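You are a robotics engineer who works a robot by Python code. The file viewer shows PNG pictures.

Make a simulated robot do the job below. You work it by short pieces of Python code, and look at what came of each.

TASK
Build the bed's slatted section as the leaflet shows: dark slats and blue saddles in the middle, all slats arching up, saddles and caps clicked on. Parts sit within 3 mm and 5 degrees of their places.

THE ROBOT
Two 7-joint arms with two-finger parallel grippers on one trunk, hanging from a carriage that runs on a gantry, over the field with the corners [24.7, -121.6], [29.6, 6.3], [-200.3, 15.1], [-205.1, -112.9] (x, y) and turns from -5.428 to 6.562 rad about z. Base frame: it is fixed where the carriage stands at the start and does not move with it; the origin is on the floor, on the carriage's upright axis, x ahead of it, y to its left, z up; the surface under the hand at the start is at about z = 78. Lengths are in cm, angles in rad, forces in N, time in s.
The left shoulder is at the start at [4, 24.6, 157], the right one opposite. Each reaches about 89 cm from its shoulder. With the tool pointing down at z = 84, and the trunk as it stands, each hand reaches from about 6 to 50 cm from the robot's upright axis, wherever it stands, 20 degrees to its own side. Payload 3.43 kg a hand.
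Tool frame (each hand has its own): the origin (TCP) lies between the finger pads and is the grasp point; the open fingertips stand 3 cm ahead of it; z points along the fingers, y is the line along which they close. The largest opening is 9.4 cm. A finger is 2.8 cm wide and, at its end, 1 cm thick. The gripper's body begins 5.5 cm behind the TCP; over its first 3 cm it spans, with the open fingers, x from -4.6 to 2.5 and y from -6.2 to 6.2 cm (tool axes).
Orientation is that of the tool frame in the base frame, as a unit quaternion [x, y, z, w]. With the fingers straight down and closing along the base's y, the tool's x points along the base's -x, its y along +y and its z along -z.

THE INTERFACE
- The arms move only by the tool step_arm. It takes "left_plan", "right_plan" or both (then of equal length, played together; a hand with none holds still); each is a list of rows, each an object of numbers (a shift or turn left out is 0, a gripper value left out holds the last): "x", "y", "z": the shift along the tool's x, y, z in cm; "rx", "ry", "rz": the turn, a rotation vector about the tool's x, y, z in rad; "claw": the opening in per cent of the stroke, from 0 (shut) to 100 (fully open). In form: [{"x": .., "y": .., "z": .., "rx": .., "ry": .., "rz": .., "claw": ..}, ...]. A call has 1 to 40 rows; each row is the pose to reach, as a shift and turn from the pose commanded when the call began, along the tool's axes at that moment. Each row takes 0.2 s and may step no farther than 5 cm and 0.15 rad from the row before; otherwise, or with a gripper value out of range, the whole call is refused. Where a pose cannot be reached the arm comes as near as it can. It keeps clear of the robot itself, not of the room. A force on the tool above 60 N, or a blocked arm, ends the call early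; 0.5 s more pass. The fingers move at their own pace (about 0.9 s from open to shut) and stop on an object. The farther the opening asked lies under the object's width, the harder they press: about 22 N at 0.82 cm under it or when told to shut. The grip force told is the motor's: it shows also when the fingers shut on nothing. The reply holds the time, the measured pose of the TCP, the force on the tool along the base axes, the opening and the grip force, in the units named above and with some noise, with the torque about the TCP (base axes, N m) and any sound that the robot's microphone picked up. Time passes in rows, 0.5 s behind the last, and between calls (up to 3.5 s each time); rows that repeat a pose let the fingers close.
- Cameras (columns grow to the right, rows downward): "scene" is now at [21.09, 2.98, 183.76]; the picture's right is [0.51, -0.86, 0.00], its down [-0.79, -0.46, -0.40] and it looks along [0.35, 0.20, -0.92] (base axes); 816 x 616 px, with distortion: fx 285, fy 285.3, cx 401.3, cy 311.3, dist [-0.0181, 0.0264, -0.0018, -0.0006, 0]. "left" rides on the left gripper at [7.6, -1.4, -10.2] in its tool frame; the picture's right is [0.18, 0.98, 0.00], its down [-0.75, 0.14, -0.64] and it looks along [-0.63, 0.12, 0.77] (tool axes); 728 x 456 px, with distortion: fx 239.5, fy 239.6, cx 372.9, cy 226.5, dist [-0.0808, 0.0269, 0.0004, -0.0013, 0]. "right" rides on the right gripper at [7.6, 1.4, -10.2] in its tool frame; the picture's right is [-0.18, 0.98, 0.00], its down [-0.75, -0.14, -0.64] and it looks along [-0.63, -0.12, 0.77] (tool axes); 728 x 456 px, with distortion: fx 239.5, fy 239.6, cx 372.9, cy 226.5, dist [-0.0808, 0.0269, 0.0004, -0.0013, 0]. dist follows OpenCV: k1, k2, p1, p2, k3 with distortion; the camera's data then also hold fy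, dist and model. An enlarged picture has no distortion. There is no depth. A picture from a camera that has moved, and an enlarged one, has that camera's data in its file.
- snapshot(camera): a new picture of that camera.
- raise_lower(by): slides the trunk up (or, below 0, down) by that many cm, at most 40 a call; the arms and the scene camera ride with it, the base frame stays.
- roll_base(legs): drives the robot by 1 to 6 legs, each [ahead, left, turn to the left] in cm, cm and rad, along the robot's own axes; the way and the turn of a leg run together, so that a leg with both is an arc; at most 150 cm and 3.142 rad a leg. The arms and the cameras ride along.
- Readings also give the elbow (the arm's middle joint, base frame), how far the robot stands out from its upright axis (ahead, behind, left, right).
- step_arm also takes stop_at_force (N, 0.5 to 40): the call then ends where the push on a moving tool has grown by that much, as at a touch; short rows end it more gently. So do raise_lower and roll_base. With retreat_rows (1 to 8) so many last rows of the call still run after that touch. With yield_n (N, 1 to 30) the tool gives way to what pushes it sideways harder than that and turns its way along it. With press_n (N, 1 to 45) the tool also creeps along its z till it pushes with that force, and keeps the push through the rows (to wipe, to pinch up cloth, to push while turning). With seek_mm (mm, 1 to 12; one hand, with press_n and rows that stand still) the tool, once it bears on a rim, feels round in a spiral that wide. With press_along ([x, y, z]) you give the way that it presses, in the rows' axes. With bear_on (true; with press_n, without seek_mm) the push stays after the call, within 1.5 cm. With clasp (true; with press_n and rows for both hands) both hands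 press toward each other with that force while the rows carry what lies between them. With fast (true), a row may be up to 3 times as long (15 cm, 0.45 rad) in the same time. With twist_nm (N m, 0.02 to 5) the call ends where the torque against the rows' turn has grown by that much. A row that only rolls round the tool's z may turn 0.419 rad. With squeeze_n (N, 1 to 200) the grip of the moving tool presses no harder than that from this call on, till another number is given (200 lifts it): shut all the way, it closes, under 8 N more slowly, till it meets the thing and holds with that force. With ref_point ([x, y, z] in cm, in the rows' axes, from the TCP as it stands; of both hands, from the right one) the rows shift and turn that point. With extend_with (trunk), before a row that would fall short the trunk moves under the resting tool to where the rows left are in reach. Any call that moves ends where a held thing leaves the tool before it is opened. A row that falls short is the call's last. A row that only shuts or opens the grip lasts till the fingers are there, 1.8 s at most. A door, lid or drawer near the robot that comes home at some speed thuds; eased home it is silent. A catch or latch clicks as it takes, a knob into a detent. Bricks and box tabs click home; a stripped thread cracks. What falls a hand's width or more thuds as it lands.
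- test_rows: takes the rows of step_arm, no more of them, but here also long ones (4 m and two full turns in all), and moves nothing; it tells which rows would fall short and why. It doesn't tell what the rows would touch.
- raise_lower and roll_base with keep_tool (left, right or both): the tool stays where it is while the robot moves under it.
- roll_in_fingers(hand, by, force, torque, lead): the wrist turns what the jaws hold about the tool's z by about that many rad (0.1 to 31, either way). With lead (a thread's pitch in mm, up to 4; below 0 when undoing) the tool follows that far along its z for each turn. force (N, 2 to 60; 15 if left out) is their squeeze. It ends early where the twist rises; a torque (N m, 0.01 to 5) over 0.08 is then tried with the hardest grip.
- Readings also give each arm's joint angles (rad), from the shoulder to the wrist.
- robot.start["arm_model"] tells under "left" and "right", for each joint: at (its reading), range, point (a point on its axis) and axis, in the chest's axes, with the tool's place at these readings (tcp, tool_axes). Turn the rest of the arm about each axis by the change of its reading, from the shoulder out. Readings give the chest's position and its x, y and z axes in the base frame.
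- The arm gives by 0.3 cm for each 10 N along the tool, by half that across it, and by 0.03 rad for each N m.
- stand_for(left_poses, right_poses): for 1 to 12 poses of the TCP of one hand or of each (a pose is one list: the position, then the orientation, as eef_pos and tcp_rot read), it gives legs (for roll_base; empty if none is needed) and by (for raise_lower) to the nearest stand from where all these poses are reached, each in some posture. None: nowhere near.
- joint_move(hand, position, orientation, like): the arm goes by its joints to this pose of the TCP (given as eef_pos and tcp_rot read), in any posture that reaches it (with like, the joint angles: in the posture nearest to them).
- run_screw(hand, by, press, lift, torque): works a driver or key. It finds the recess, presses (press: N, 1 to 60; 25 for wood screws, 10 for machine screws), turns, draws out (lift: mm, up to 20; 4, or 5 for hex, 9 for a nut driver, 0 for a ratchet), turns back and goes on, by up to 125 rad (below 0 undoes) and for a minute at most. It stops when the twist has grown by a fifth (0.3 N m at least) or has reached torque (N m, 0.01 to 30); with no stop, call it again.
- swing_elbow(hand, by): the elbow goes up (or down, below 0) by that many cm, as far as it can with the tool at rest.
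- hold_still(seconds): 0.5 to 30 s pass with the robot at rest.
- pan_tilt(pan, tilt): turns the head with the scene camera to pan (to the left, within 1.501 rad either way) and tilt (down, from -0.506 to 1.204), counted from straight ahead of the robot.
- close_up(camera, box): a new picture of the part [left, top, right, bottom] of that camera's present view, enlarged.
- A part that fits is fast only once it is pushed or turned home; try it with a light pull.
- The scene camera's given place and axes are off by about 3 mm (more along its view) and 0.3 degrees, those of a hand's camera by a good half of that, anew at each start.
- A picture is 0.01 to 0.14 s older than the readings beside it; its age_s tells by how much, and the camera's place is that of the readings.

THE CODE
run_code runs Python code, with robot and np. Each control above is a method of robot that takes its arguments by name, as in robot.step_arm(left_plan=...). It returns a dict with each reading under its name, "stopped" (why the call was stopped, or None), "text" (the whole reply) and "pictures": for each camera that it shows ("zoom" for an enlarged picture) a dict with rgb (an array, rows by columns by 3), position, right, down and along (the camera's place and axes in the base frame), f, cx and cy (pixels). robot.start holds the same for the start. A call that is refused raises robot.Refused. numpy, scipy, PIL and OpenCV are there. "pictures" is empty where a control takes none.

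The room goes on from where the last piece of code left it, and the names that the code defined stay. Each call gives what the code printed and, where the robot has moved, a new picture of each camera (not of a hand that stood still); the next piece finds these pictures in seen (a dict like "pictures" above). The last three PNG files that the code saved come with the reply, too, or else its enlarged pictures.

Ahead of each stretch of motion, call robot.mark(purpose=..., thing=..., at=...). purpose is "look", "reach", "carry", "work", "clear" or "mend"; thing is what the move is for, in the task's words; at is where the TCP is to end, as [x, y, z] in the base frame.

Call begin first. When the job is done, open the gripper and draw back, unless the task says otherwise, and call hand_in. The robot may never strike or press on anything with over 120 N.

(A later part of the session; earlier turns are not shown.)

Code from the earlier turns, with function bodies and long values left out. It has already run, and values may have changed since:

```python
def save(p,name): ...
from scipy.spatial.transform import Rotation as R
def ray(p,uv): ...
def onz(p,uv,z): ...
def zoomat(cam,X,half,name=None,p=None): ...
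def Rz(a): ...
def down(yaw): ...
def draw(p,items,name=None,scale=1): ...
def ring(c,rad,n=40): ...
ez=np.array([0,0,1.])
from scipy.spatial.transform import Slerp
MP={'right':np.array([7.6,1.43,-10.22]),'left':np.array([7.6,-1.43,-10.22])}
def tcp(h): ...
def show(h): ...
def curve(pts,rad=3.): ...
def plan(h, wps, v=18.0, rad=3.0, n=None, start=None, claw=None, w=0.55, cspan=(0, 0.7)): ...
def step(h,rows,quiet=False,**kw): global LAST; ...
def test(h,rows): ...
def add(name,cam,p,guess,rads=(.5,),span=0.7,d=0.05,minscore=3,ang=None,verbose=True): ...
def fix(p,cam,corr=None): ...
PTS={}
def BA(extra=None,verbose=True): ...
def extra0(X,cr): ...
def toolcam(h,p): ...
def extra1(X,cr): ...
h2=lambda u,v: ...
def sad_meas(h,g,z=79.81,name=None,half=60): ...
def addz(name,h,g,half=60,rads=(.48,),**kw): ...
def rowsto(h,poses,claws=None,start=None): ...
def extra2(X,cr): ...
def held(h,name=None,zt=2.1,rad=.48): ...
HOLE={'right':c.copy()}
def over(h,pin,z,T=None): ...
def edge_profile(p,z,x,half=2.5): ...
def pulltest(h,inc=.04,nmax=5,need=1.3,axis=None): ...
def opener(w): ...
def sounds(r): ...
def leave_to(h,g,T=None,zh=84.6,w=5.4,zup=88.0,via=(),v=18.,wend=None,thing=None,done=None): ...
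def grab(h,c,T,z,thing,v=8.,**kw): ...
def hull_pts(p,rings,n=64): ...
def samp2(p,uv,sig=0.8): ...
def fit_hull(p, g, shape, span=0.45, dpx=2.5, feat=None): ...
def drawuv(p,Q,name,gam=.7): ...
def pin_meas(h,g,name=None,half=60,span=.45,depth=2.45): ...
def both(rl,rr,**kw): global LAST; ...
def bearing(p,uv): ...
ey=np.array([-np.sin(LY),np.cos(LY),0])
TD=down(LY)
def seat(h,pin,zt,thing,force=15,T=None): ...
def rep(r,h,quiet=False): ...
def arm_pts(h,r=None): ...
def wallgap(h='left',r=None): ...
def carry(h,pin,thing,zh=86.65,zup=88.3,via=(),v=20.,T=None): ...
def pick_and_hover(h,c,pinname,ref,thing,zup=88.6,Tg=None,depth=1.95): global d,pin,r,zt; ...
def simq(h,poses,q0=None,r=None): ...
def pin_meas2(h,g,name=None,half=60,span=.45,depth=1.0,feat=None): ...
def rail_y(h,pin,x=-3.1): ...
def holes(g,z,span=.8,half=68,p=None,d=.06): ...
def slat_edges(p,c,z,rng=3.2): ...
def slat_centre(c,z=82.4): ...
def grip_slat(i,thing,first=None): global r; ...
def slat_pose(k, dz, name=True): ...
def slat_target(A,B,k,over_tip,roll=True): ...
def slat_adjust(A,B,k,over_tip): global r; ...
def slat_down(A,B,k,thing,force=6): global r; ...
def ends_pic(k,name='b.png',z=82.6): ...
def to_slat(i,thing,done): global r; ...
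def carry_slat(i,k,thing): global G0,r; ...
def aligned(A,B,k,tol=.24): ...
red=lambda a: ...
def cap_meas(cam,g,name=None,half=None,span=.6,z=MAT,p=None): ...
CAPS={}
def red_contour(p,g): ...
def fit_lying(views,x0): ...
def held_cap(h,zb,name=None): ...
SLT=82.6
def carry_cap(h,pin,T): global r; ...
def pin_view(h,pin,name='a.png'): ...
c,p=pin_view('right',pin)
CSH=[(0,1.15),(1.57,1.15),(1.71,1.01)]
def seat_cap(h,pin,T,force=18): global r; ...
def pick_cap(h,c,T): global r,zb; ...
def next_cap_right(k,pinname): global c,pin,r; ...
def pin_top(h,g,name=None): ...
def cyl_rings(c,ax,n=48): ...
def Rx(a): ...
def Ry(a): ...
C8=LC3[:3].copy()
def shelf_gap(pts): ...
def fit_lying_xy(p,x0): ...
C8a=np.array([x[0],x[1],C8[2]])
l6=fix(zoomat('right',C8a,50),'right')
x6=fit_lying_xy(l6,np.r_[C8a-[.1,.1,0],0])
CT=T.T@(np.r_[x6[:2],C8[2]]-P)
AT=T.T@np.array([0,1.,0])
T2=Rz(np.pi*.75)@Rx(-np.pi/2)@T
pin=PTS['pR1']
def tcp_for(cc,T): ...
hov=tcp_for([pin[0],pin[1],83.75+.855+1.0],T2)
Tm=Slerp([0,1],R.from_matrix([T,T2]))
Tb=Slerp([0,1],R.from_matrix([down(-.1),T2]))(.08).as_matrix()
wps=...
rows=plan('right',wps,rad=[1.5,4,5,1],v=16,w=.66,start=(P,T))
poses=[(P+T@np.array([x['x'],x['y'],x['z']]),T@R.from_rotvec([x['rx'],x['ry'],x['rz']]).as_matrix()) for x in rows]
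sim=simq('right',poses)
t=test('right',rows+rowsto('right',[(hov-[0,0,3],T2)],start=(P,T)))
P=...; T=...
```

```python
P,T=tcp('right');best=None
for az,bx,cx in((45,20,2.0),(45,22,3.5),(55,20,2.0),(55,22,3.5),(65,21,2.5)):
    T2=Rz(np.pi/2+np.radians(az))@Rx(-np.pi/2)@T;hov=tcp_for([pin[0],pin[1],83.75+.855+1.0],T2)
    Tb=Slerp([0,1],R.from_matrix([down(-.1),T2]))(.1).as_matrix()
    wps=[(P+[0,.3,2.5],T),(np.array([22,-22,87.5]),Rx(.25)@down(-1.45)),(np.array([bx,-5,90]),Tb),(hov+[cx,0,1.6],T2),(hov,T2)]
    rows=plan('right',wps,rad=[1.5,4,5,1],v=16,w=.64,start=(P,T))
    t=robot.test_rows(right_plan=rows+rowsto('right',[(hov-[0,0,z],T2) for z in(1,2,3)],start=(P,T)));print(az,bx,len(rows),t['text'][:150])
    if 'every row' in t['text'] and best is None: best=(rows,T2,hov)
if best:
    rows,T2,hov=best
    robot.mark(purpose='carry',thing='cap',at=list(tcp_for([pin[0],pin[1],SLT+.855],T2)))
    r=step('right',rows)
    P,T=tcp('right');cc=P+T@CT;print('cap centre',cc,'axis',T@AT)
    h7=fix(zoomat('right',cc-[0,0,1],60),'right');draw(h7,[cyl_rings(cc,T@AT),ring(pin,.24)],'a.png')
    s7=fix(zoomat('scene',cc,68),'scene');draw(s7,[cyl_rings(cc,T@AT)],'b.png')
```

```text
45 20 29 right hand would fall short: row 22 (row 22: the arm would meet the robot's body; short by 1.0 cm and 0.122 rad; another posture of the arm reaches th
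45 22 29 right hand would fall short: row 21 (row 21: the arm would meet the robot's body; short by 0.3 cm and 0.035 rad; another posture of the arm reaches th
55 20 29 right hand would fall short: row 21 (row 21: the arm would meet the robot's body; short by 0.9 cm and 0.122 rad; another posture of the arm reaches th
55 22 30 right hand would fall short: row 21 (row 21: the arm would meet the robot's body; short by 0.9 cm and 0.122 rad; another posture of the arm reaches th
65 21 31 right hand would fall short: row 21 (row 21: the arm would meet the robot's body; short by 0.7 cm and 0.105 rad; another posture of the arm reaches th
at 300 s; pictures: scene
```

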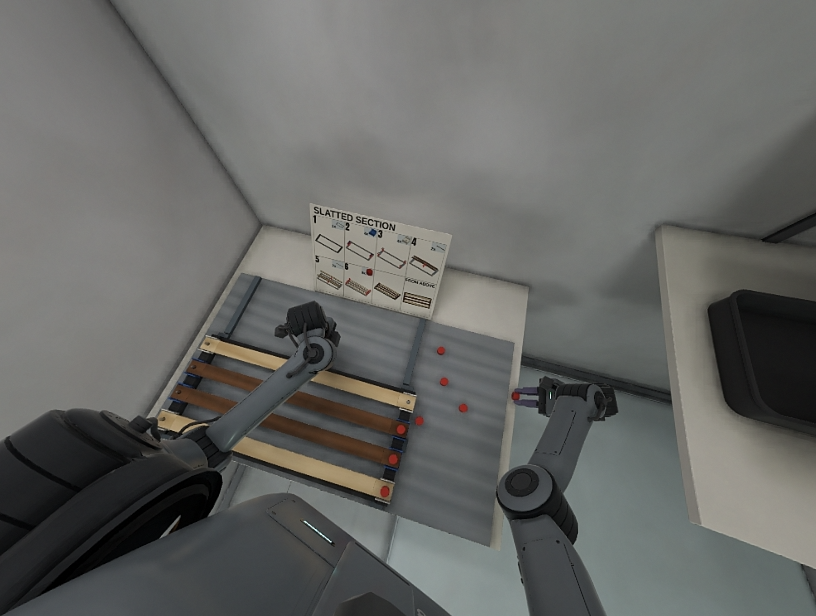

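```python
best=None
for az,B,yw,w in((45,(17,4,90),.3,.6),(45,(19,6,90),.5,.6),(35,(19,5,90),.3,.6),(45,(22,4,90),.5,.55),(30,(22,4,90),.4,.55),(45,(24,2,89),.5,.55),(45,(15,-7,90),-.1,.48)):
    T2=Rz(np.pi/2+np.radians(az))@Rx(-np.pi/2)@T;hov=tcp_for([pin[0],pin[1],83.75+.855+1.0],T2)
    Tb=Slerp([0,1],R.from_matrix([down(yw),T2]))(.1).as_matrix()
    wps=[(P+[0,.3,2.5],T),(np.array([22,-22,87.5]),Rx(.25)@down(-1.45)),(np.array(B,float),Tb),(hov+[1.0,0,1.4],T2),(hov,T2)]
    rows=plan('right',wps,rad=[1.5,4,3,1],v=16,w=w,start=(P,T))
    if len(rows)>38:continue
    t=robot.test_rows(right_plan=rows+rowsto('right',[(hov-[0,0,z],T2) for z in(1.5,3)],start=(P,T)));print(az,B,len(rows),t['text'][:130])
    if 'every row' in t['text'] and best is None: best=(rows,T2,hov)
```

```text
45 (17, 4, 90) 31 every row is in reach
45 (19, 6, 90) 32 right hand would fall short: row 27 (row 27: the arm would meet the robot's body; short by 0.7 cm and 0.105 rad; another posture o
35 (19, 5, 90) 31 every row is in reach
45 (22, 4, 90) 35 right hand would fall short: row 29 (row 29: the arm would meet the robot's body; short by 0.8 cm and 0.087 rad; another posture o
30 (22, 4, 90) 33 every row is in reach
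45 (24, 2, 89) 35 right hand would fall short: row 28 (row 28: the arm would meet the robot's body; short by 0.4 cm and 0.035 rad; another posture o
45 (15, -7, 90) 36 right hand would fall short: row 28 (row 28: the arm would meet the robot's body; short by 0.7 cm and 0.087 rad; another posture o
at 300 s; pictures: scene
```

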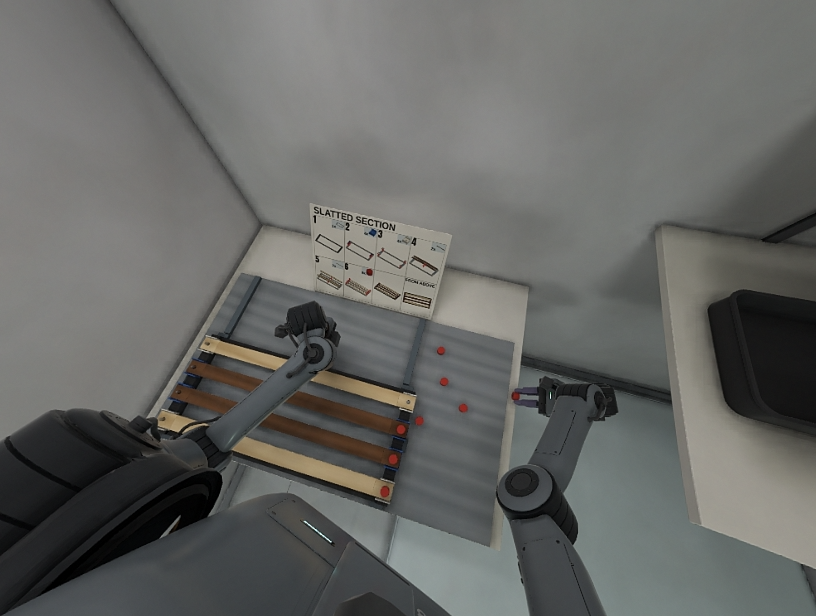

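```python
rows,T2,hov=best
poses=[(P+T@np.array([x['x'],x['y'],x['z']]),T@R.from_rotvec([x['rx'],x['ry'],x['rz']]).as_matrix()) for x in rows]
print('lowest cap z late',min((Pp+Tp@CT)[2] for Pp,Tp in poses[8:]),'lowest cam',min((Pp+Tp@MP['right'])[2] for Pp,Tp in poses))
robot.mark(purpose='carry',thing='cap',at=list(tcp_for([pin[0],pin[1],SLT+.855],T2)))
r=step('right',rows)
P,T=tcp('right');cc=P+T@CT;print('cap centre',cc,'axis',T@AT)
h7=fix(zoomat('right',cc-[0,0,1],60),'right');draw(h7,[cyl_rings(cc,T@AT),ring(pin,.24)],'a.png')
s7=fix(zoomat('scene',cc,68),'scene');draw(s7,[cyl_rings(cc,T@AT)],'b.png')
```

```text
lowest cap z late 85.53767830889954 lowest cam 87.62898991717985
t 306.4 stop:  F [-0.3, 0.3, 0.1] M [0.0, -0.03, 0.03] w 2.21 g 22.0 q [-0.48 -0.05 -0.27  1.79 -0.65 -0.55 -0.34] elb [-31.37, -11.35, 108.97] []
right TCP [12.91  3.38 87.62] rot [ 0.3702 -0.9109  0.7212]
cap centre [14.11  4.56 85.22] axis [ 0. -0. -1.]
at 306 s; pictures: scene, right, a.png, b.png
```

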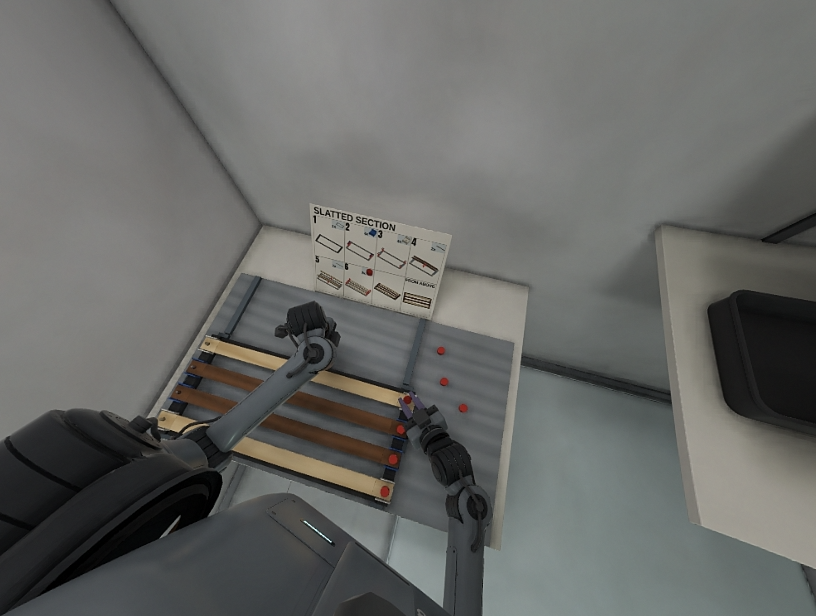

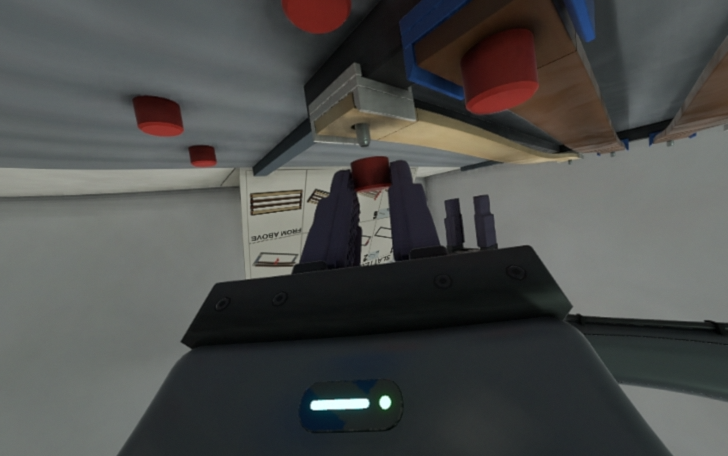

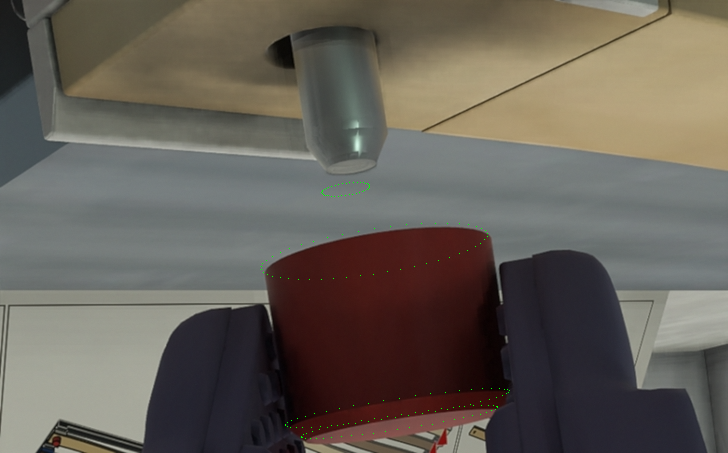

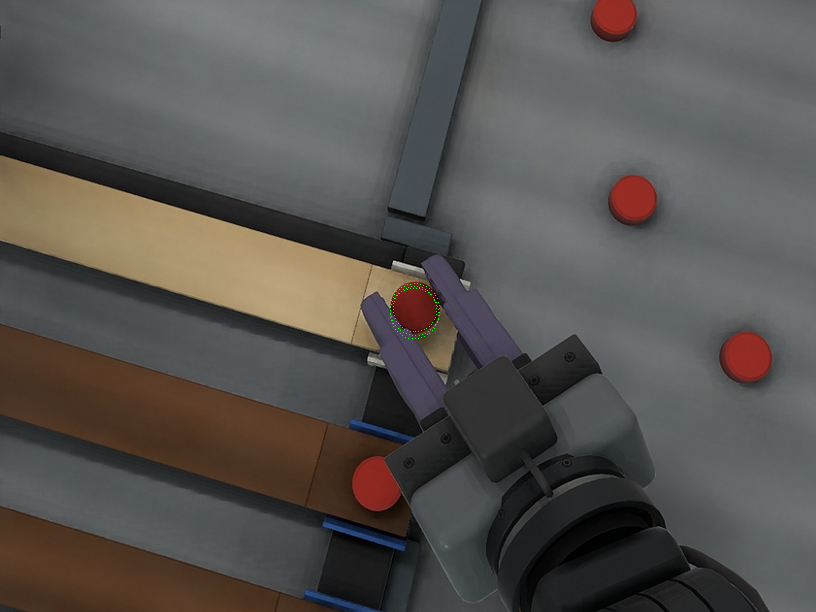

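```python
dzt=.24
ct,s,Q=fit_hull(s7,cc+[0,0,.855+dzt],[(0,1.01),(-.14,1.15)],.5,feat=red,dpx=1.5);print('cap top',ct,s)
offs=[]
for n in('pR3','pR4'):
    p=fix(zoomat('scene',PTS[n],68),'scene');c_,s_,_=fit_hull(p,[PTS[n][0],PTS[n][1],SLT],CSH,.4,feat=red,dpx=1.5);offs.append(c_[:2]-PTS[n][:2]);print(n,offs[-1],s_)
o=np.mean(offs,0);err=ct[:2]-o-pin[:2];print('cap minus pin',err)
# side view: pin tip along the closing direction
tip=onz(h7,(352,166),0) if False else None
dd=ray(h7,(352,166));Xp=h7['position']+dd*np.linalg.norm(pin-h7['position']);print('side view: pin minus cap along closing axis',(Xp-cc)@T[:,1],'scene says',-np.r_[err,0]@T[:,1],'gap',cc[2]-.855-Xp[2])
drawuv(s7,Q,'a.png')
gap=cc[2]-.855-Xp[2]
if abs((Xp-cc)@T[:,1]+np.r_[err,0]@T[:,1])<.12:
    P,T=tcp('right');base=P-np.r_[err,0]
    robot.mark(purpose='work',thing='cap',at=list(base-[0,0,gap+1.15]))
    zs=[.1,.3,gap-.25,gap-.05,gap+.2,gap+.45,gap+.72,gap+.95]+list(np.arange(gap+1.12,gap+2.1,.15))
    r=step('right',rowsto('right',[(base-[0,0,z],T2) for z in zs]),stop_at_force=14)
    print('went down',P[2]-tcp('right')[0][2],'expected',gap+1.15)
    P,T=tcp('right');save(zoomat('right',P+T@CT,60),'b.png')
```

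```text
cap top [14.22  4.55 86.31] 5.403053938807892
pR3 [-0.08 -0.02] 6.977359912104917
pR4 [-0.09 -0.03] 5.545374537914909
cap minus pin [0.24 0.3 ]
side view: pin minus cap along closing axis -0.05638734171498426 scene says -0.04099045612686018 gap 0.8091707079689741
t 309.9 stop: stopped in row 15 (right hand): the force on the tool changed by as much as F [-1.1, -0.8, 0.8] M [0.02, 0.09, 0.01] w 2.21 g 22.4 q [-0.47 -0.03 -0.26  1.73 -0.65 -0.49 -0.36] elb [-30.75, -11.96, 108.89] ['heard: snap']
right TCP [12.74  3.02 85.69] rot [ 0.3738 -0.9176  0.7186]
went down 1.926063676982082 expected 1.959170707968974
at 310 s; pictures: scene, right, a.png, b.png
```

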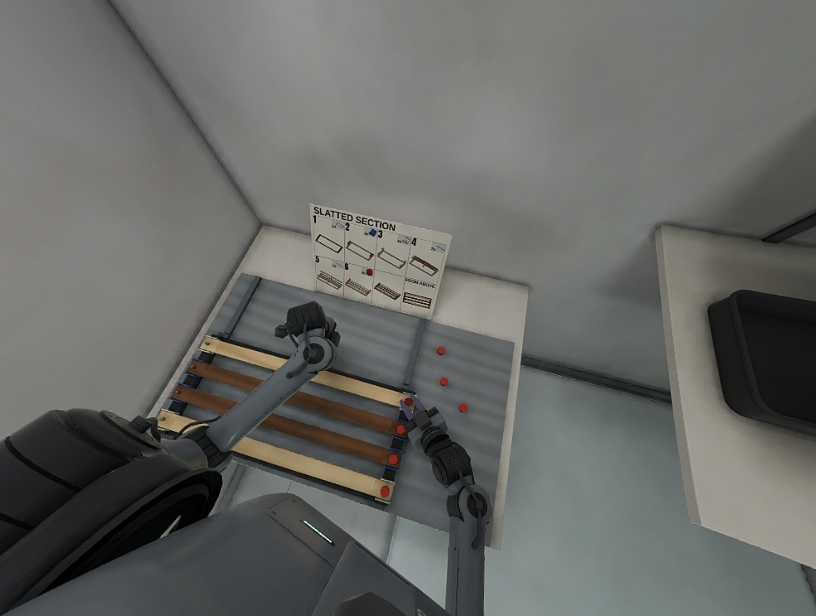

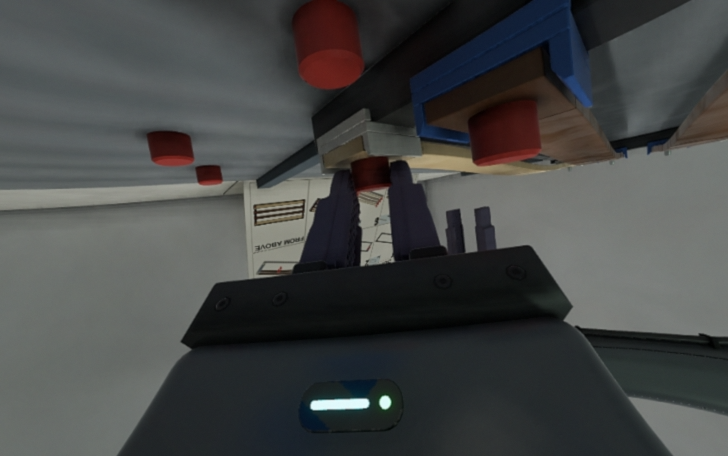

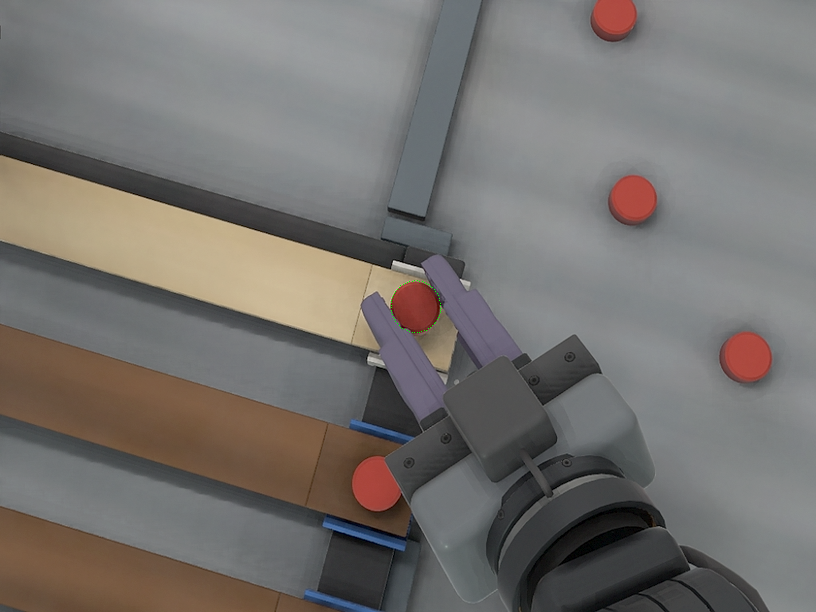

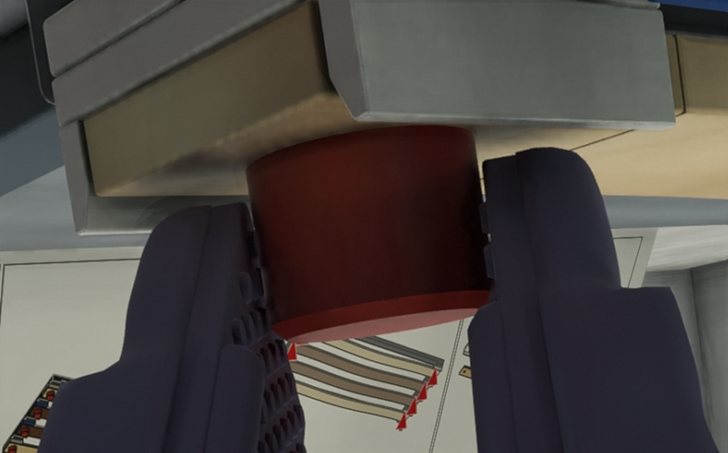

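```python
def pulltest(h,inc=.04,nmax=6,need=1.3):
    up=tcp(h)[1].T@ez
    for i in range(nmax):
        r=robot.step_arm(**{h+'_plan':[dict(x=float(up[0]*inc),y=float(up[1]*inc),z=float(up[2]*inc))]*3});F=r[h+'_mean force'];snd=sounds(r)
        print('  pull',i+1,F,tcp(h)[0],snd)
        if snd: return False
        if F[2]<-need: return True
    return None
ok=pulltest('right');print(ok)
if ok:
    P,T=tcp('right');robot.mark(purpose='clear',thing='cap',at=[0,-27,92])
    r=robot.step_arm(right_plan=opener(3.2));LAST=r;print(r['right_width'],sounds(r))
    P,T=tcp('right')
    for mid in((11,-8,92),(13,-6,92),(14,-2,92)):
        rows=plan('right',[(P+[0,0,3.2],T),(mid,Slerp([0,1],R.from_matrix([T,down(-.2)]))(.7).as_matrix()),((2,-27,92),down(-.3))],rad=[1.5,5],v=18,w=.62,start=(P,T))
        t=test('right',rows)
        if 'every row' in t['text']:
            poses=[(P+T@np.array([x['x'],x['y'],x['z']]),T@R.from_rotvec([x['rx'],x['ry'],x['rz']]).as_matrix()) for x in rows]
            g_=min(shelf_gap(s_[2]) for s_ in simq('right',poses));print('shelf',g_)
            if g_>10: r=step('right',rows);print(shelf_gap(arm_pts('right')))
            break
```

```text
pull 1 [0.45, 0.4, 0.49] [12.82  2.9  85.69] []
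  pull 2 [0.63, 0.19, 0.01] [12.82  2.96 85.73] []
  pull 3 [1.64, -0.35, -2.96] [12.82  2.96 85.73] []
True
3.22 []
every row is in reach
shelf 14.735744350980212
t 317.0 stop:  F [-0.9, -0.5, -0.1] M [-0.01, -0.02, 0.01] w 3.22 g 0.1 q [-0.47  0.03  0.01  2.19  0.25 -1.72 -0.25] elb [-31.81, -14.62, 108.53] []
right TCP [  2.17 -27.03  91.93] rot [ 0.0026 -0.0078 -0.2943]
14.742345669049069
at 317 s; pictures: scene, right
```

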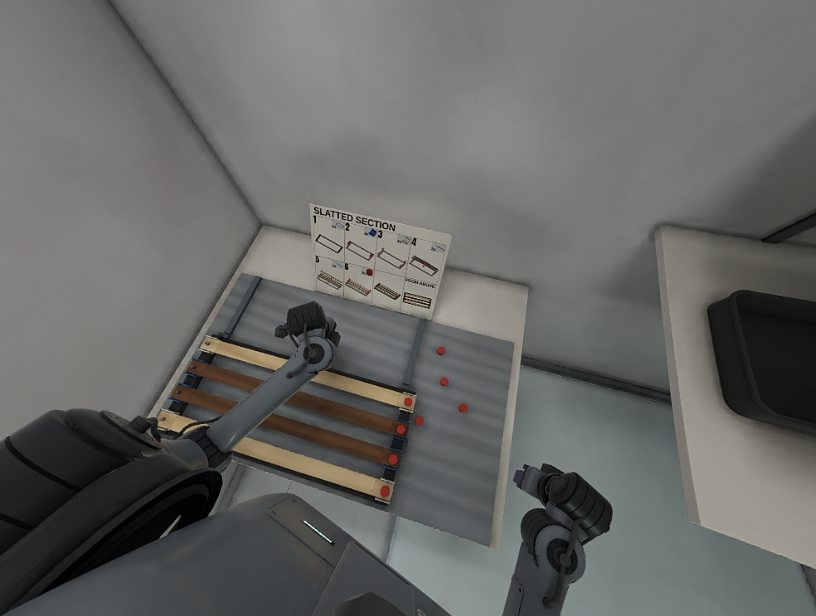

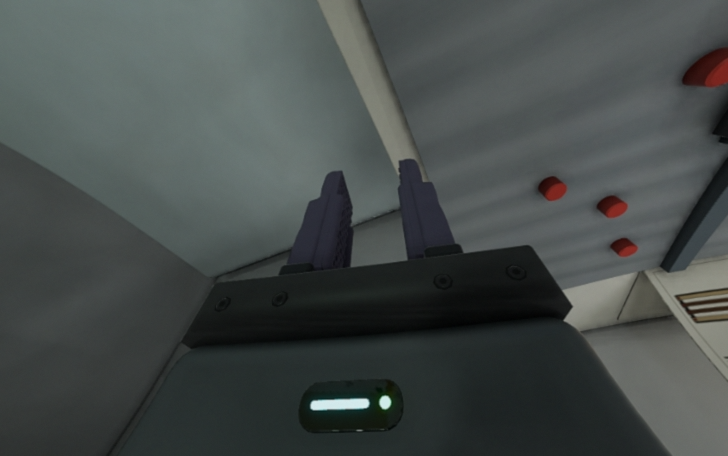

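```python
TC=down(-np.pi/2)
def run_checked(h,rows,start,extra=()):
    P,T=start
    t=robot.test_rows(**{h+'_plan':rows+rowsto(h,list(extra),start=start)});assert 'every row is in reach' in t['text'],t['text']
    return step(h,rows)
def left_to_cap(k,done):
    global r
    g=CAPS[k];P,T=tcp('left');wps=[];rad=[]
    if done:
        robot.mark(purpose='clear',thing='cap',at=list(P+[0,0,3]));r=robot.step_arm(left_plan=opener(3.7));print('opened',r['left_width'],sounds(r));P,T=tcp('left')
        wps=[((P[0],P[1],89.8),T),((max(25,(P[0]+g[0])/2),31,89.8),down(-.8))];rad=[1.2,18]
    wps+=[((g[0],g[1],89.0),TC),((g[0],g[1],84.6),TC)];rad+=[2.2]
    robot.mark(purpose='reach',thing='cap',at=[g[0],g[1],82.4])
    rows=plan('left',wps,rad=rad,v=21,w=.6,start=(P,T),claw=None if done else(4.0,3.7))
    r=run_checked('left',rows,(P,T),[((g[0],g[1],82.3),TC)])
    c,s=cap_meas('left',g);print('cap',c,s,c-g);assert np.linalg.norm(c-g)<.45 and s>3
    pick_cap('left',c,TC)
def left_carry(pinname):
    global r,pin,c
    pin=PTS[pinname];P,T=tcp('left');zh=83.75+zb+2.7
    robot.mark(purpose='carry',thing='cap',at=list(over('left',pin,SLT+zb,TD)))
    tgt=over('left',pin,zh,TD);pre=tgt+np.array([min(4,(20-tgt[0])*.2),-6,.3])
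    rows=plan('left',[((P[0],P[1],zh),T),((max(25,(P[0]+tgt[0])/2),31,zh+.3),down(-.8)),(pre,TD)],rad=[1.8,18],v=21,w=.6,start=(P,T))
    r=run_checked('left',rows,(P,T),[(tgt,TD),(tgt-[0,0,4.5],TD)])
    sim=simq('left',[((pre+tgt)/2,TD),(tgt,TD),(tgt-[0,0,4],TD)]);gaps=np.array([8-(s_[2][3:6]-PTS['pL2'])@ey for s_ in sim]).min(0);print('wall gaps ahead',gaps)
    assert gaps[1]>7.3 and gaps[0]>9
    r=step('left',plan('left',[(tgt,TD)],v=12));wallgap()
    print(held_cap('left',zb));c,p=pin_view('left',pin)
left_to_cap('c6',False);left_carry('pL1');print(pin_top('left',PTS['pL2'],'c.png'))
```

```text
t 320.7 stop:  F [-0.2, 0.3, -0.1] M [-0.03, -0.03, 0.01] w 3.77 g 0.1 q [ 0.28 -0.14 -0.4   1.2   0.17 -1.51 -1.02] elb [4.67, 20.47, 108.79] []
left TCP [31.88 -2.45 84.73] rot [-0.0065 -0.0016 -1.5742]
cap [31.84 -2.34 78.85] 6.248743648915809 [-0.12  0.08  0.  ]
t 322.4 stop:  F [0.2, -0.5, 0.1] M [0.02, 0.0, 0.02] w 2.18 g 21.6 q [ 0.29 -0.15 -0.41  1.11  0.17 -1.44 -1.  ] elb [4.88, 19.95, 109.13] []
left TCP [32.07 -2.43 82.33] rot [ 0.0085  0.001  -1.5642]
cap in tool [-0.02 -0.02  3.48] 4.069029758665469
t 327.1 stop:  F [-0.5, 0.2, 0.3] M [0.01, 0.01, 0.0] w 2.18 g 21.9 q [-0.07  0.06  1.09  1.7   0.53 -1.75 -1.35] elb [-4.47, 34.51, 106.79] []
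left TCP [17.45 62.08 90.04] rot [-0.0014  0.0044 -0.04  ]
wall gaps ahead [39.15 15.67  8.  ]
t 328.5 stop:  F [0.0, -0.2, 0.0] M [0.01, 0.0, 0.0] w 2.18 g 21.8 q [ 0.    0.17  1.24  1.53  0.46 -1.71 -1.45] elb [-1.64, 37.68, 107.58] []
left TCP [16.39 68.42 90.02] rot [-0.0035 -0.0038 -0.0419]
elbow, wrist-yaw, wrist at [[-1.6, 37.7, 107.3], [15.1, 60.7, 107.8], [16.4, 68.4, 108.9]] axis gaps to wall [39.19 15.5   7.82]
(array([-0.02, -0.03,  3.48]), np.float64(4.567268540579014))
pin seen off by [-0.18  0.07  0.  ] 6.7
(array([-0.09, -0.01,  0.  ]), np.float64(5.178010416556784))
at 329 s; pictures: scene, left, b.png, a.png, c.png
```

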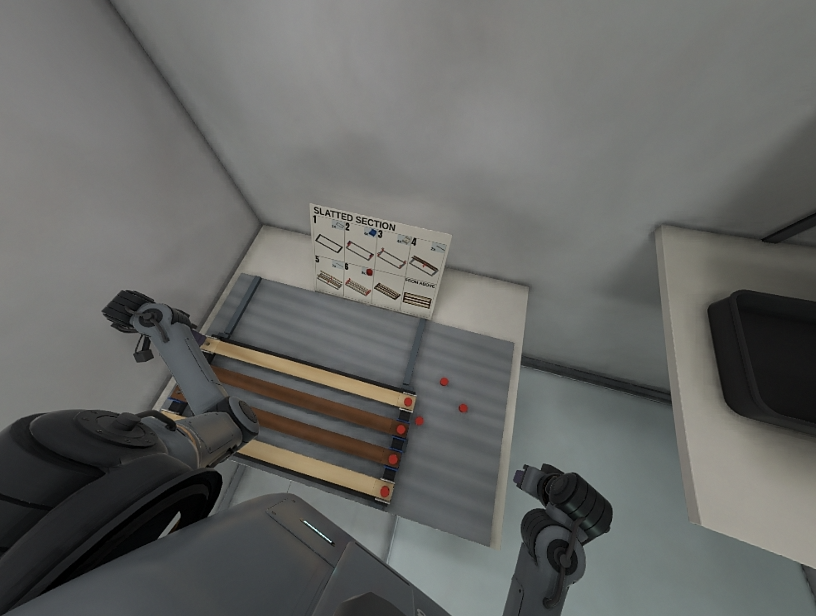

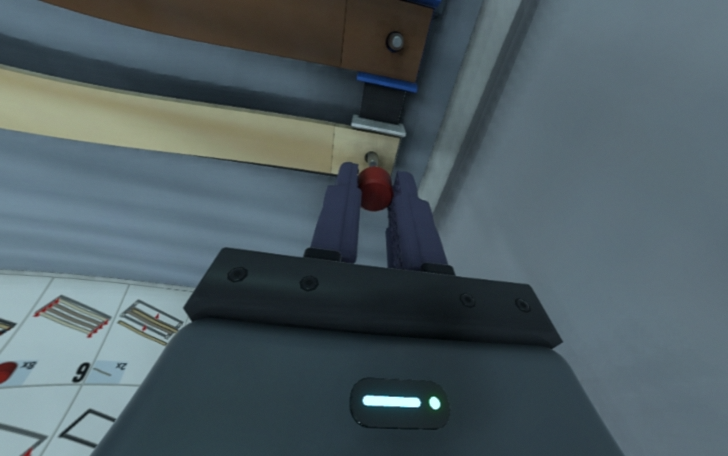

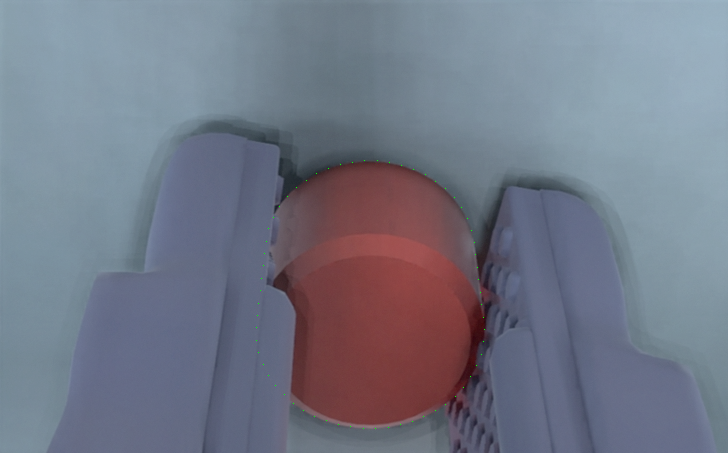

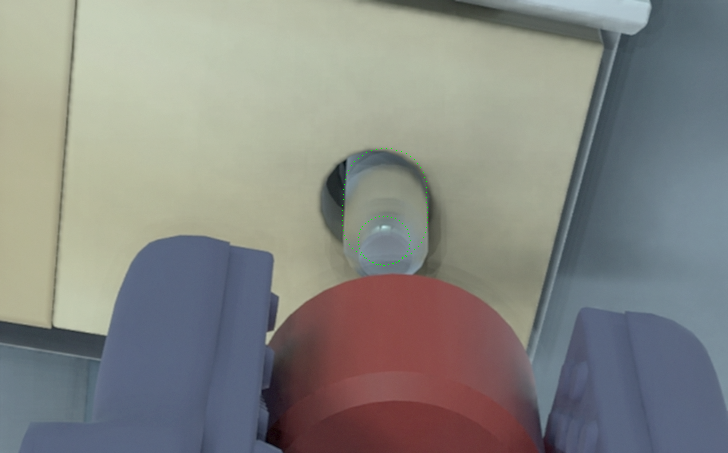

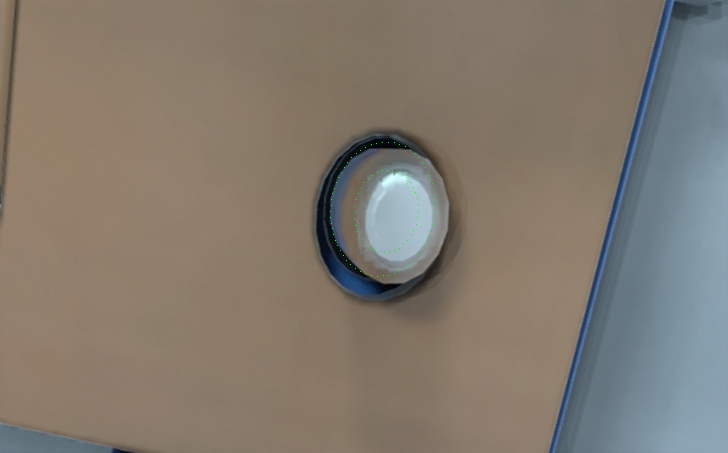

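```python
def tip_fit(h,g,name=None):
    p=fix(zoomat(h,np.array(g)-[0,0,.5],45),h);best=None
    for rr in(.25,.28):
        c,s,Q=fit_hull(p,g,[(0,rr)],.35,feat=lambda a:a[...,2]-.5*a[...,0],dpx=3)
        if best is None or s>best[1]:best=(c,s,Q)
    c,s,Q=best
    if name:drawuv(p,Q,name)
    return c-g,round(s,1)
print(tip_fit('left',pin),tip_fit('left',PTS['pL2']))
ok=seat_cap('left',pin+[-.04,.07,0],TD,force=15) and pulltest('left');print(ok)
if ok:
    left_to_cap('c2',True);left_carry('pL2');print(tip_fit('left',pin,'a.png'),tip_fit('left',PTS['pL3'],'c.png'))
```

```text
(array([-0.12,  0.2 ,  0.  ]), np.float64(4.3)) (array([-0.07,  0.09,  0.  ]), np.float64(7.0))
t 332.2 stop: stopped in row 16 (left hand): the force on the tool changed by as much as  F [-0.2, 0.1, 0.7] M [-0.02, -0.03, 0.03] w 2.18 g 21.8 q [ 0.04  0.16  1.27  1.43  0.44 -1.6  -1.45] elb [-0.59, 36.89, 107.04] ['heard: snap']
left TCP [16.41 68.19 86.2 ] rot [-0.0021  0.0023 -0.0346]
cap bottom at 82.72
  pull 1 [-0.06, -0.27, 0.14] [16.41 68.2  86.2 ] []
  pull 2 [0.77, 1.41, -3.14] [16.41 68.2  86.2 ] []
True
opened 3.65 []
t 339.5 stop:  F [-0.1, -0.1, 0.4] M [-0.02, 0.01, -0.04] w 3.65 g 0.1 q [ 0.13 -0.09 -0.62  1.38  0.1  -1.55 -0.75] elb [0.2, 22.78, 107.46] []
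left TCP [22.5  -5.19 84.34] rot [ 0.0075  0.0015 -1.5711]
cap [22.64 -5.03 78.85] 6.449518716669923 [-0.02  0.03  0.  ]
t 341.0 stop:  F [0.0, -0.3, 0.0] M [0.0, 0.01, 0.0] w 2.18 g 22.0 q [ 0.13 -0.1  -0.59  1.33  0.08 -1.49 -0.76] elb [-0.14, 22.73, 107.16] []
left TCP [22.6  -4.95 82.48] rot [-0.0057 -0.0022 -1.5706]
cap in tool [-0.06 -0.02  3.63] 4.6386090217833384
t 345.9 stop:  F [-0.6, 0.2, 0.2] M [0.03, -0.03, 0.01] w 2.18 g 22.0 q [-0.1  -0.03  1.23  1.79  0.5  -1.75 -1.46] elb [-7.07, 32.17, 106.42] []
left TCP [11.26 62.4  90.31] rot [ 0.0012  0.0026 -0.0419]
wall gaps ahead [41.33 15.7   7.98]
t 347.3 stop:  F [0.3, 0.5, 0.4] M [0.03, 0.0, 0.01] w 2.18 g 21.6 q [-0.05  0.09  1.38  1.64  0.44 -1.74 -1.56] elb [-4.64, 35.57, 106.69] []
left TCP [ 9.12 68.68 90.18] rot [-0.0007  0.001  -0.0407]
elbow, wrist-yaw, wrist at [[-4.5, 35.8, 106.8], [8.8, 61.0, 107.9], [9.2, 68.7, 109.2]] axis gaps to wall [41.13 15.5   7.79]
(array([-0.06, -0.02,  3.63]), np.float64(4.9710912140630175))
pin seen off by [0.04 0.06 0.  ] 7.9
(array([-0.01,  0.09,  0.  ]), np.float64(6.2)) (array([-0.03,  0.07,  0.  ]), np.float64(7.3))
at 347 s; pictures: scene, left, b.png, a.png, c.png
```

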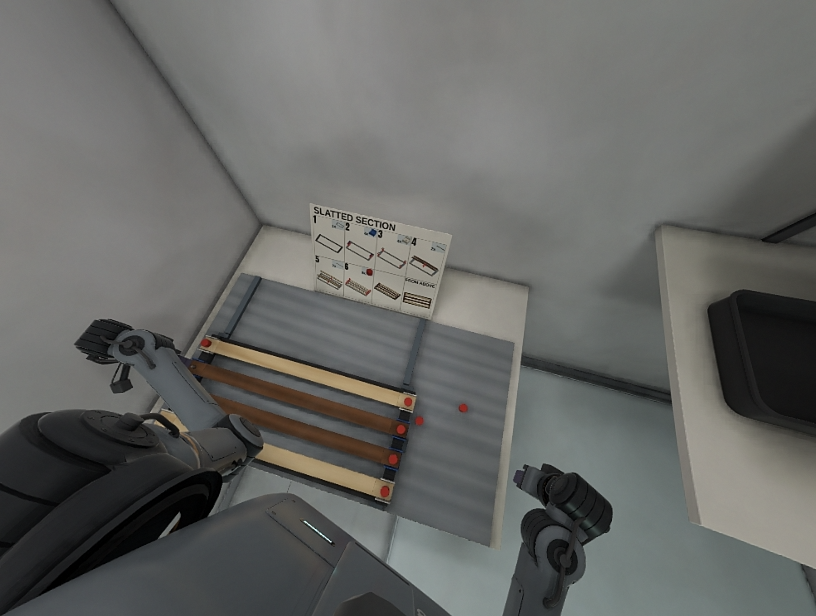

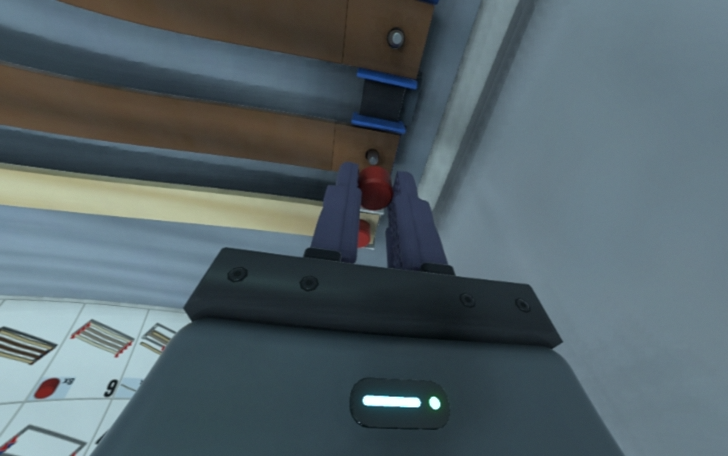

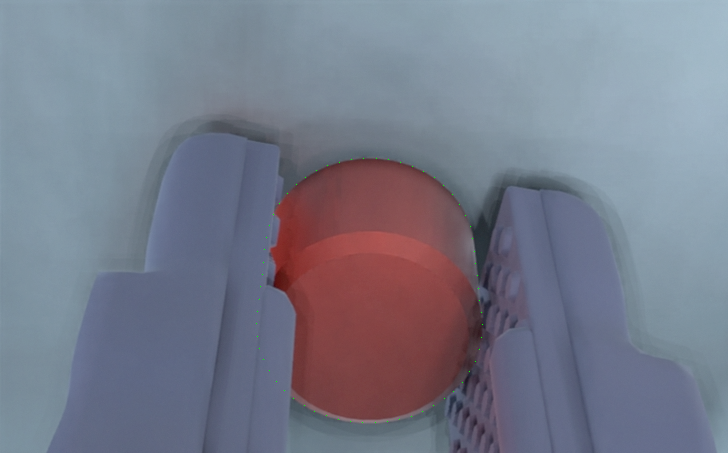

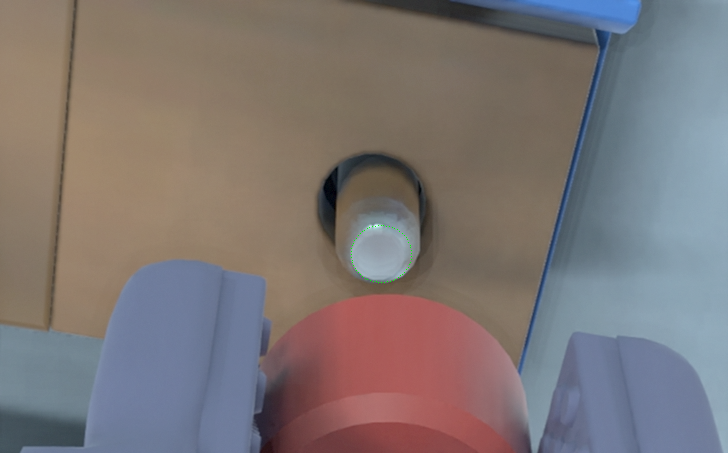

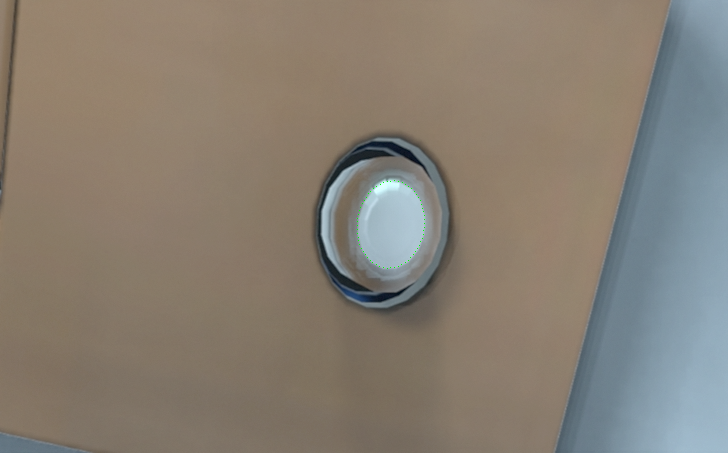

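```python
print(tcp('left'), pin, zb, HOLE)
```

```text
(array([ 9.12, 68.68, 90.18]), array([[-1.  ,  0.04, -0.  ],
       [ 0.04,  1.  , -0.  ],
       [ 0.  , -0.  , -1.  ]])) [ 9.02 68.48 83.74] 3.6255361696150317 {'right': array([-0.1 ,  0.01,  3.49]), 'left': array([-0.06, -0.02,  3.63])}
at 347 s; pictures: none, as the robot has not moved
```

```python
sn=seat_cap('left',pin+[0,.07,0],TD,force=15);print('snap',sn)
ok=sn and pulltest('left');print('ok',ok)
```

```text
t 350.9 stop: stopped in row 15 (left hand): the force on the tool changed by as much as  F [-0.2, 2.0, -0.8] M [0.04, -0.02, 0.02] w 2.18 g 21.8 q [-0.01  0.08  1.43  1.54  0.42 -1.62 -1.58] elb [-3.42, 35.02, 106.77] ['heard: snap']
left TCP [ 8.95 68.57 86.34] rot [-0.0007 -0.0001 -0.0385]
cap bottom at 82.71
snap True
  pull 1 [0.05, 0.33, -0.11] [ 8.95 68.58 86.34] []
  pull 2 [0.65, 1.34, -2.7] [ 8.94 68.57 86.34] []
ok True
at 352 s; pictures: scene, left
```

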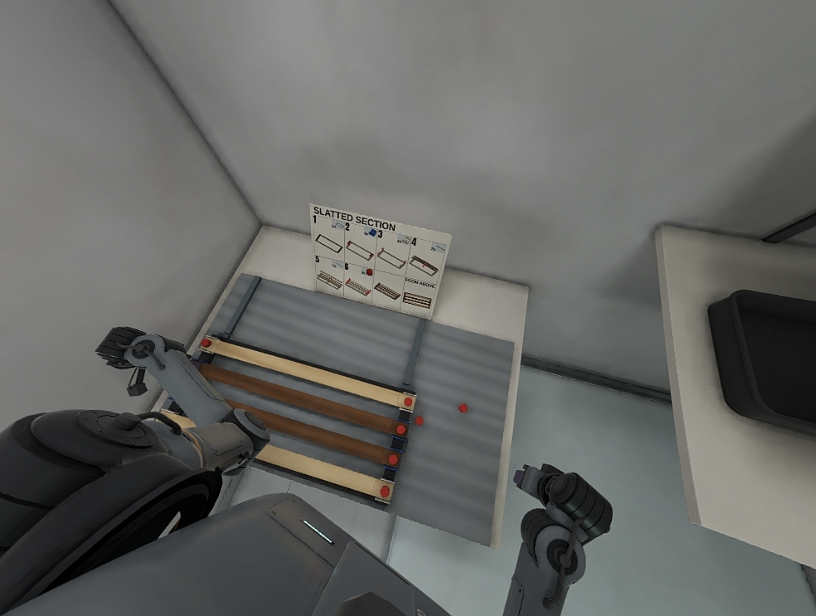

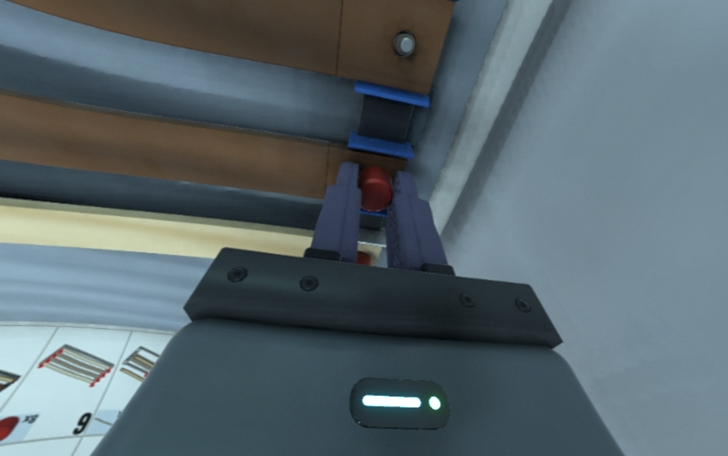

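```python
print('L3 from here',tip_fit('left',PTS['pL3']),'L4',tip_fit('left',PTS['pL4']))
left_to_cap('c4',True); left_carry('pL3')
print(tip_fit('left',pin,'a.png'),tip_fit('left',PTS['pL4'],'c.png'))
```

```text
L3 from here (array([-0.03,  0.11,  0.  ]), np.float64(6.5)) L4 (array([0.06, 0.12, 0.  ]), np.float64(0.6))
opened 3.69 []
Traceback (most recent call last):
  File "code116", line 2, in <module>
    left_to_cap('c4',True); left_carry('pL3')
    ~~~~~~~~~~~^^^^^^^^^^^
  File "code112", line 16, in left_to_cap
    r=run_checked('left',rows,(P,T),[((g[0],g[1],82.3),TC)])
  File "code112", line 5, in run_checked
    t=robot.test_rows(**{h+'_plan':rows+rowsto(h,list(extra),start=start)});assert 'every row is in reach' in t['text'],t['text']
                                                                                   ^^^^^^^^^^^^^^^^^^^^^^^^^^^^^^^^^^^^
AssertionError: left hand would fall short: row 24, 26 (row 24: the arm would meet the robot's body; short by 1.0 cm and 0.0 rad; another posture of the arm reaches the last pose; with extend_with the robot looks for a place from which the rows are in reach)
at 353 s; pictures: scene, left, 1003_zoom.png, 1005_zoom.png
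```

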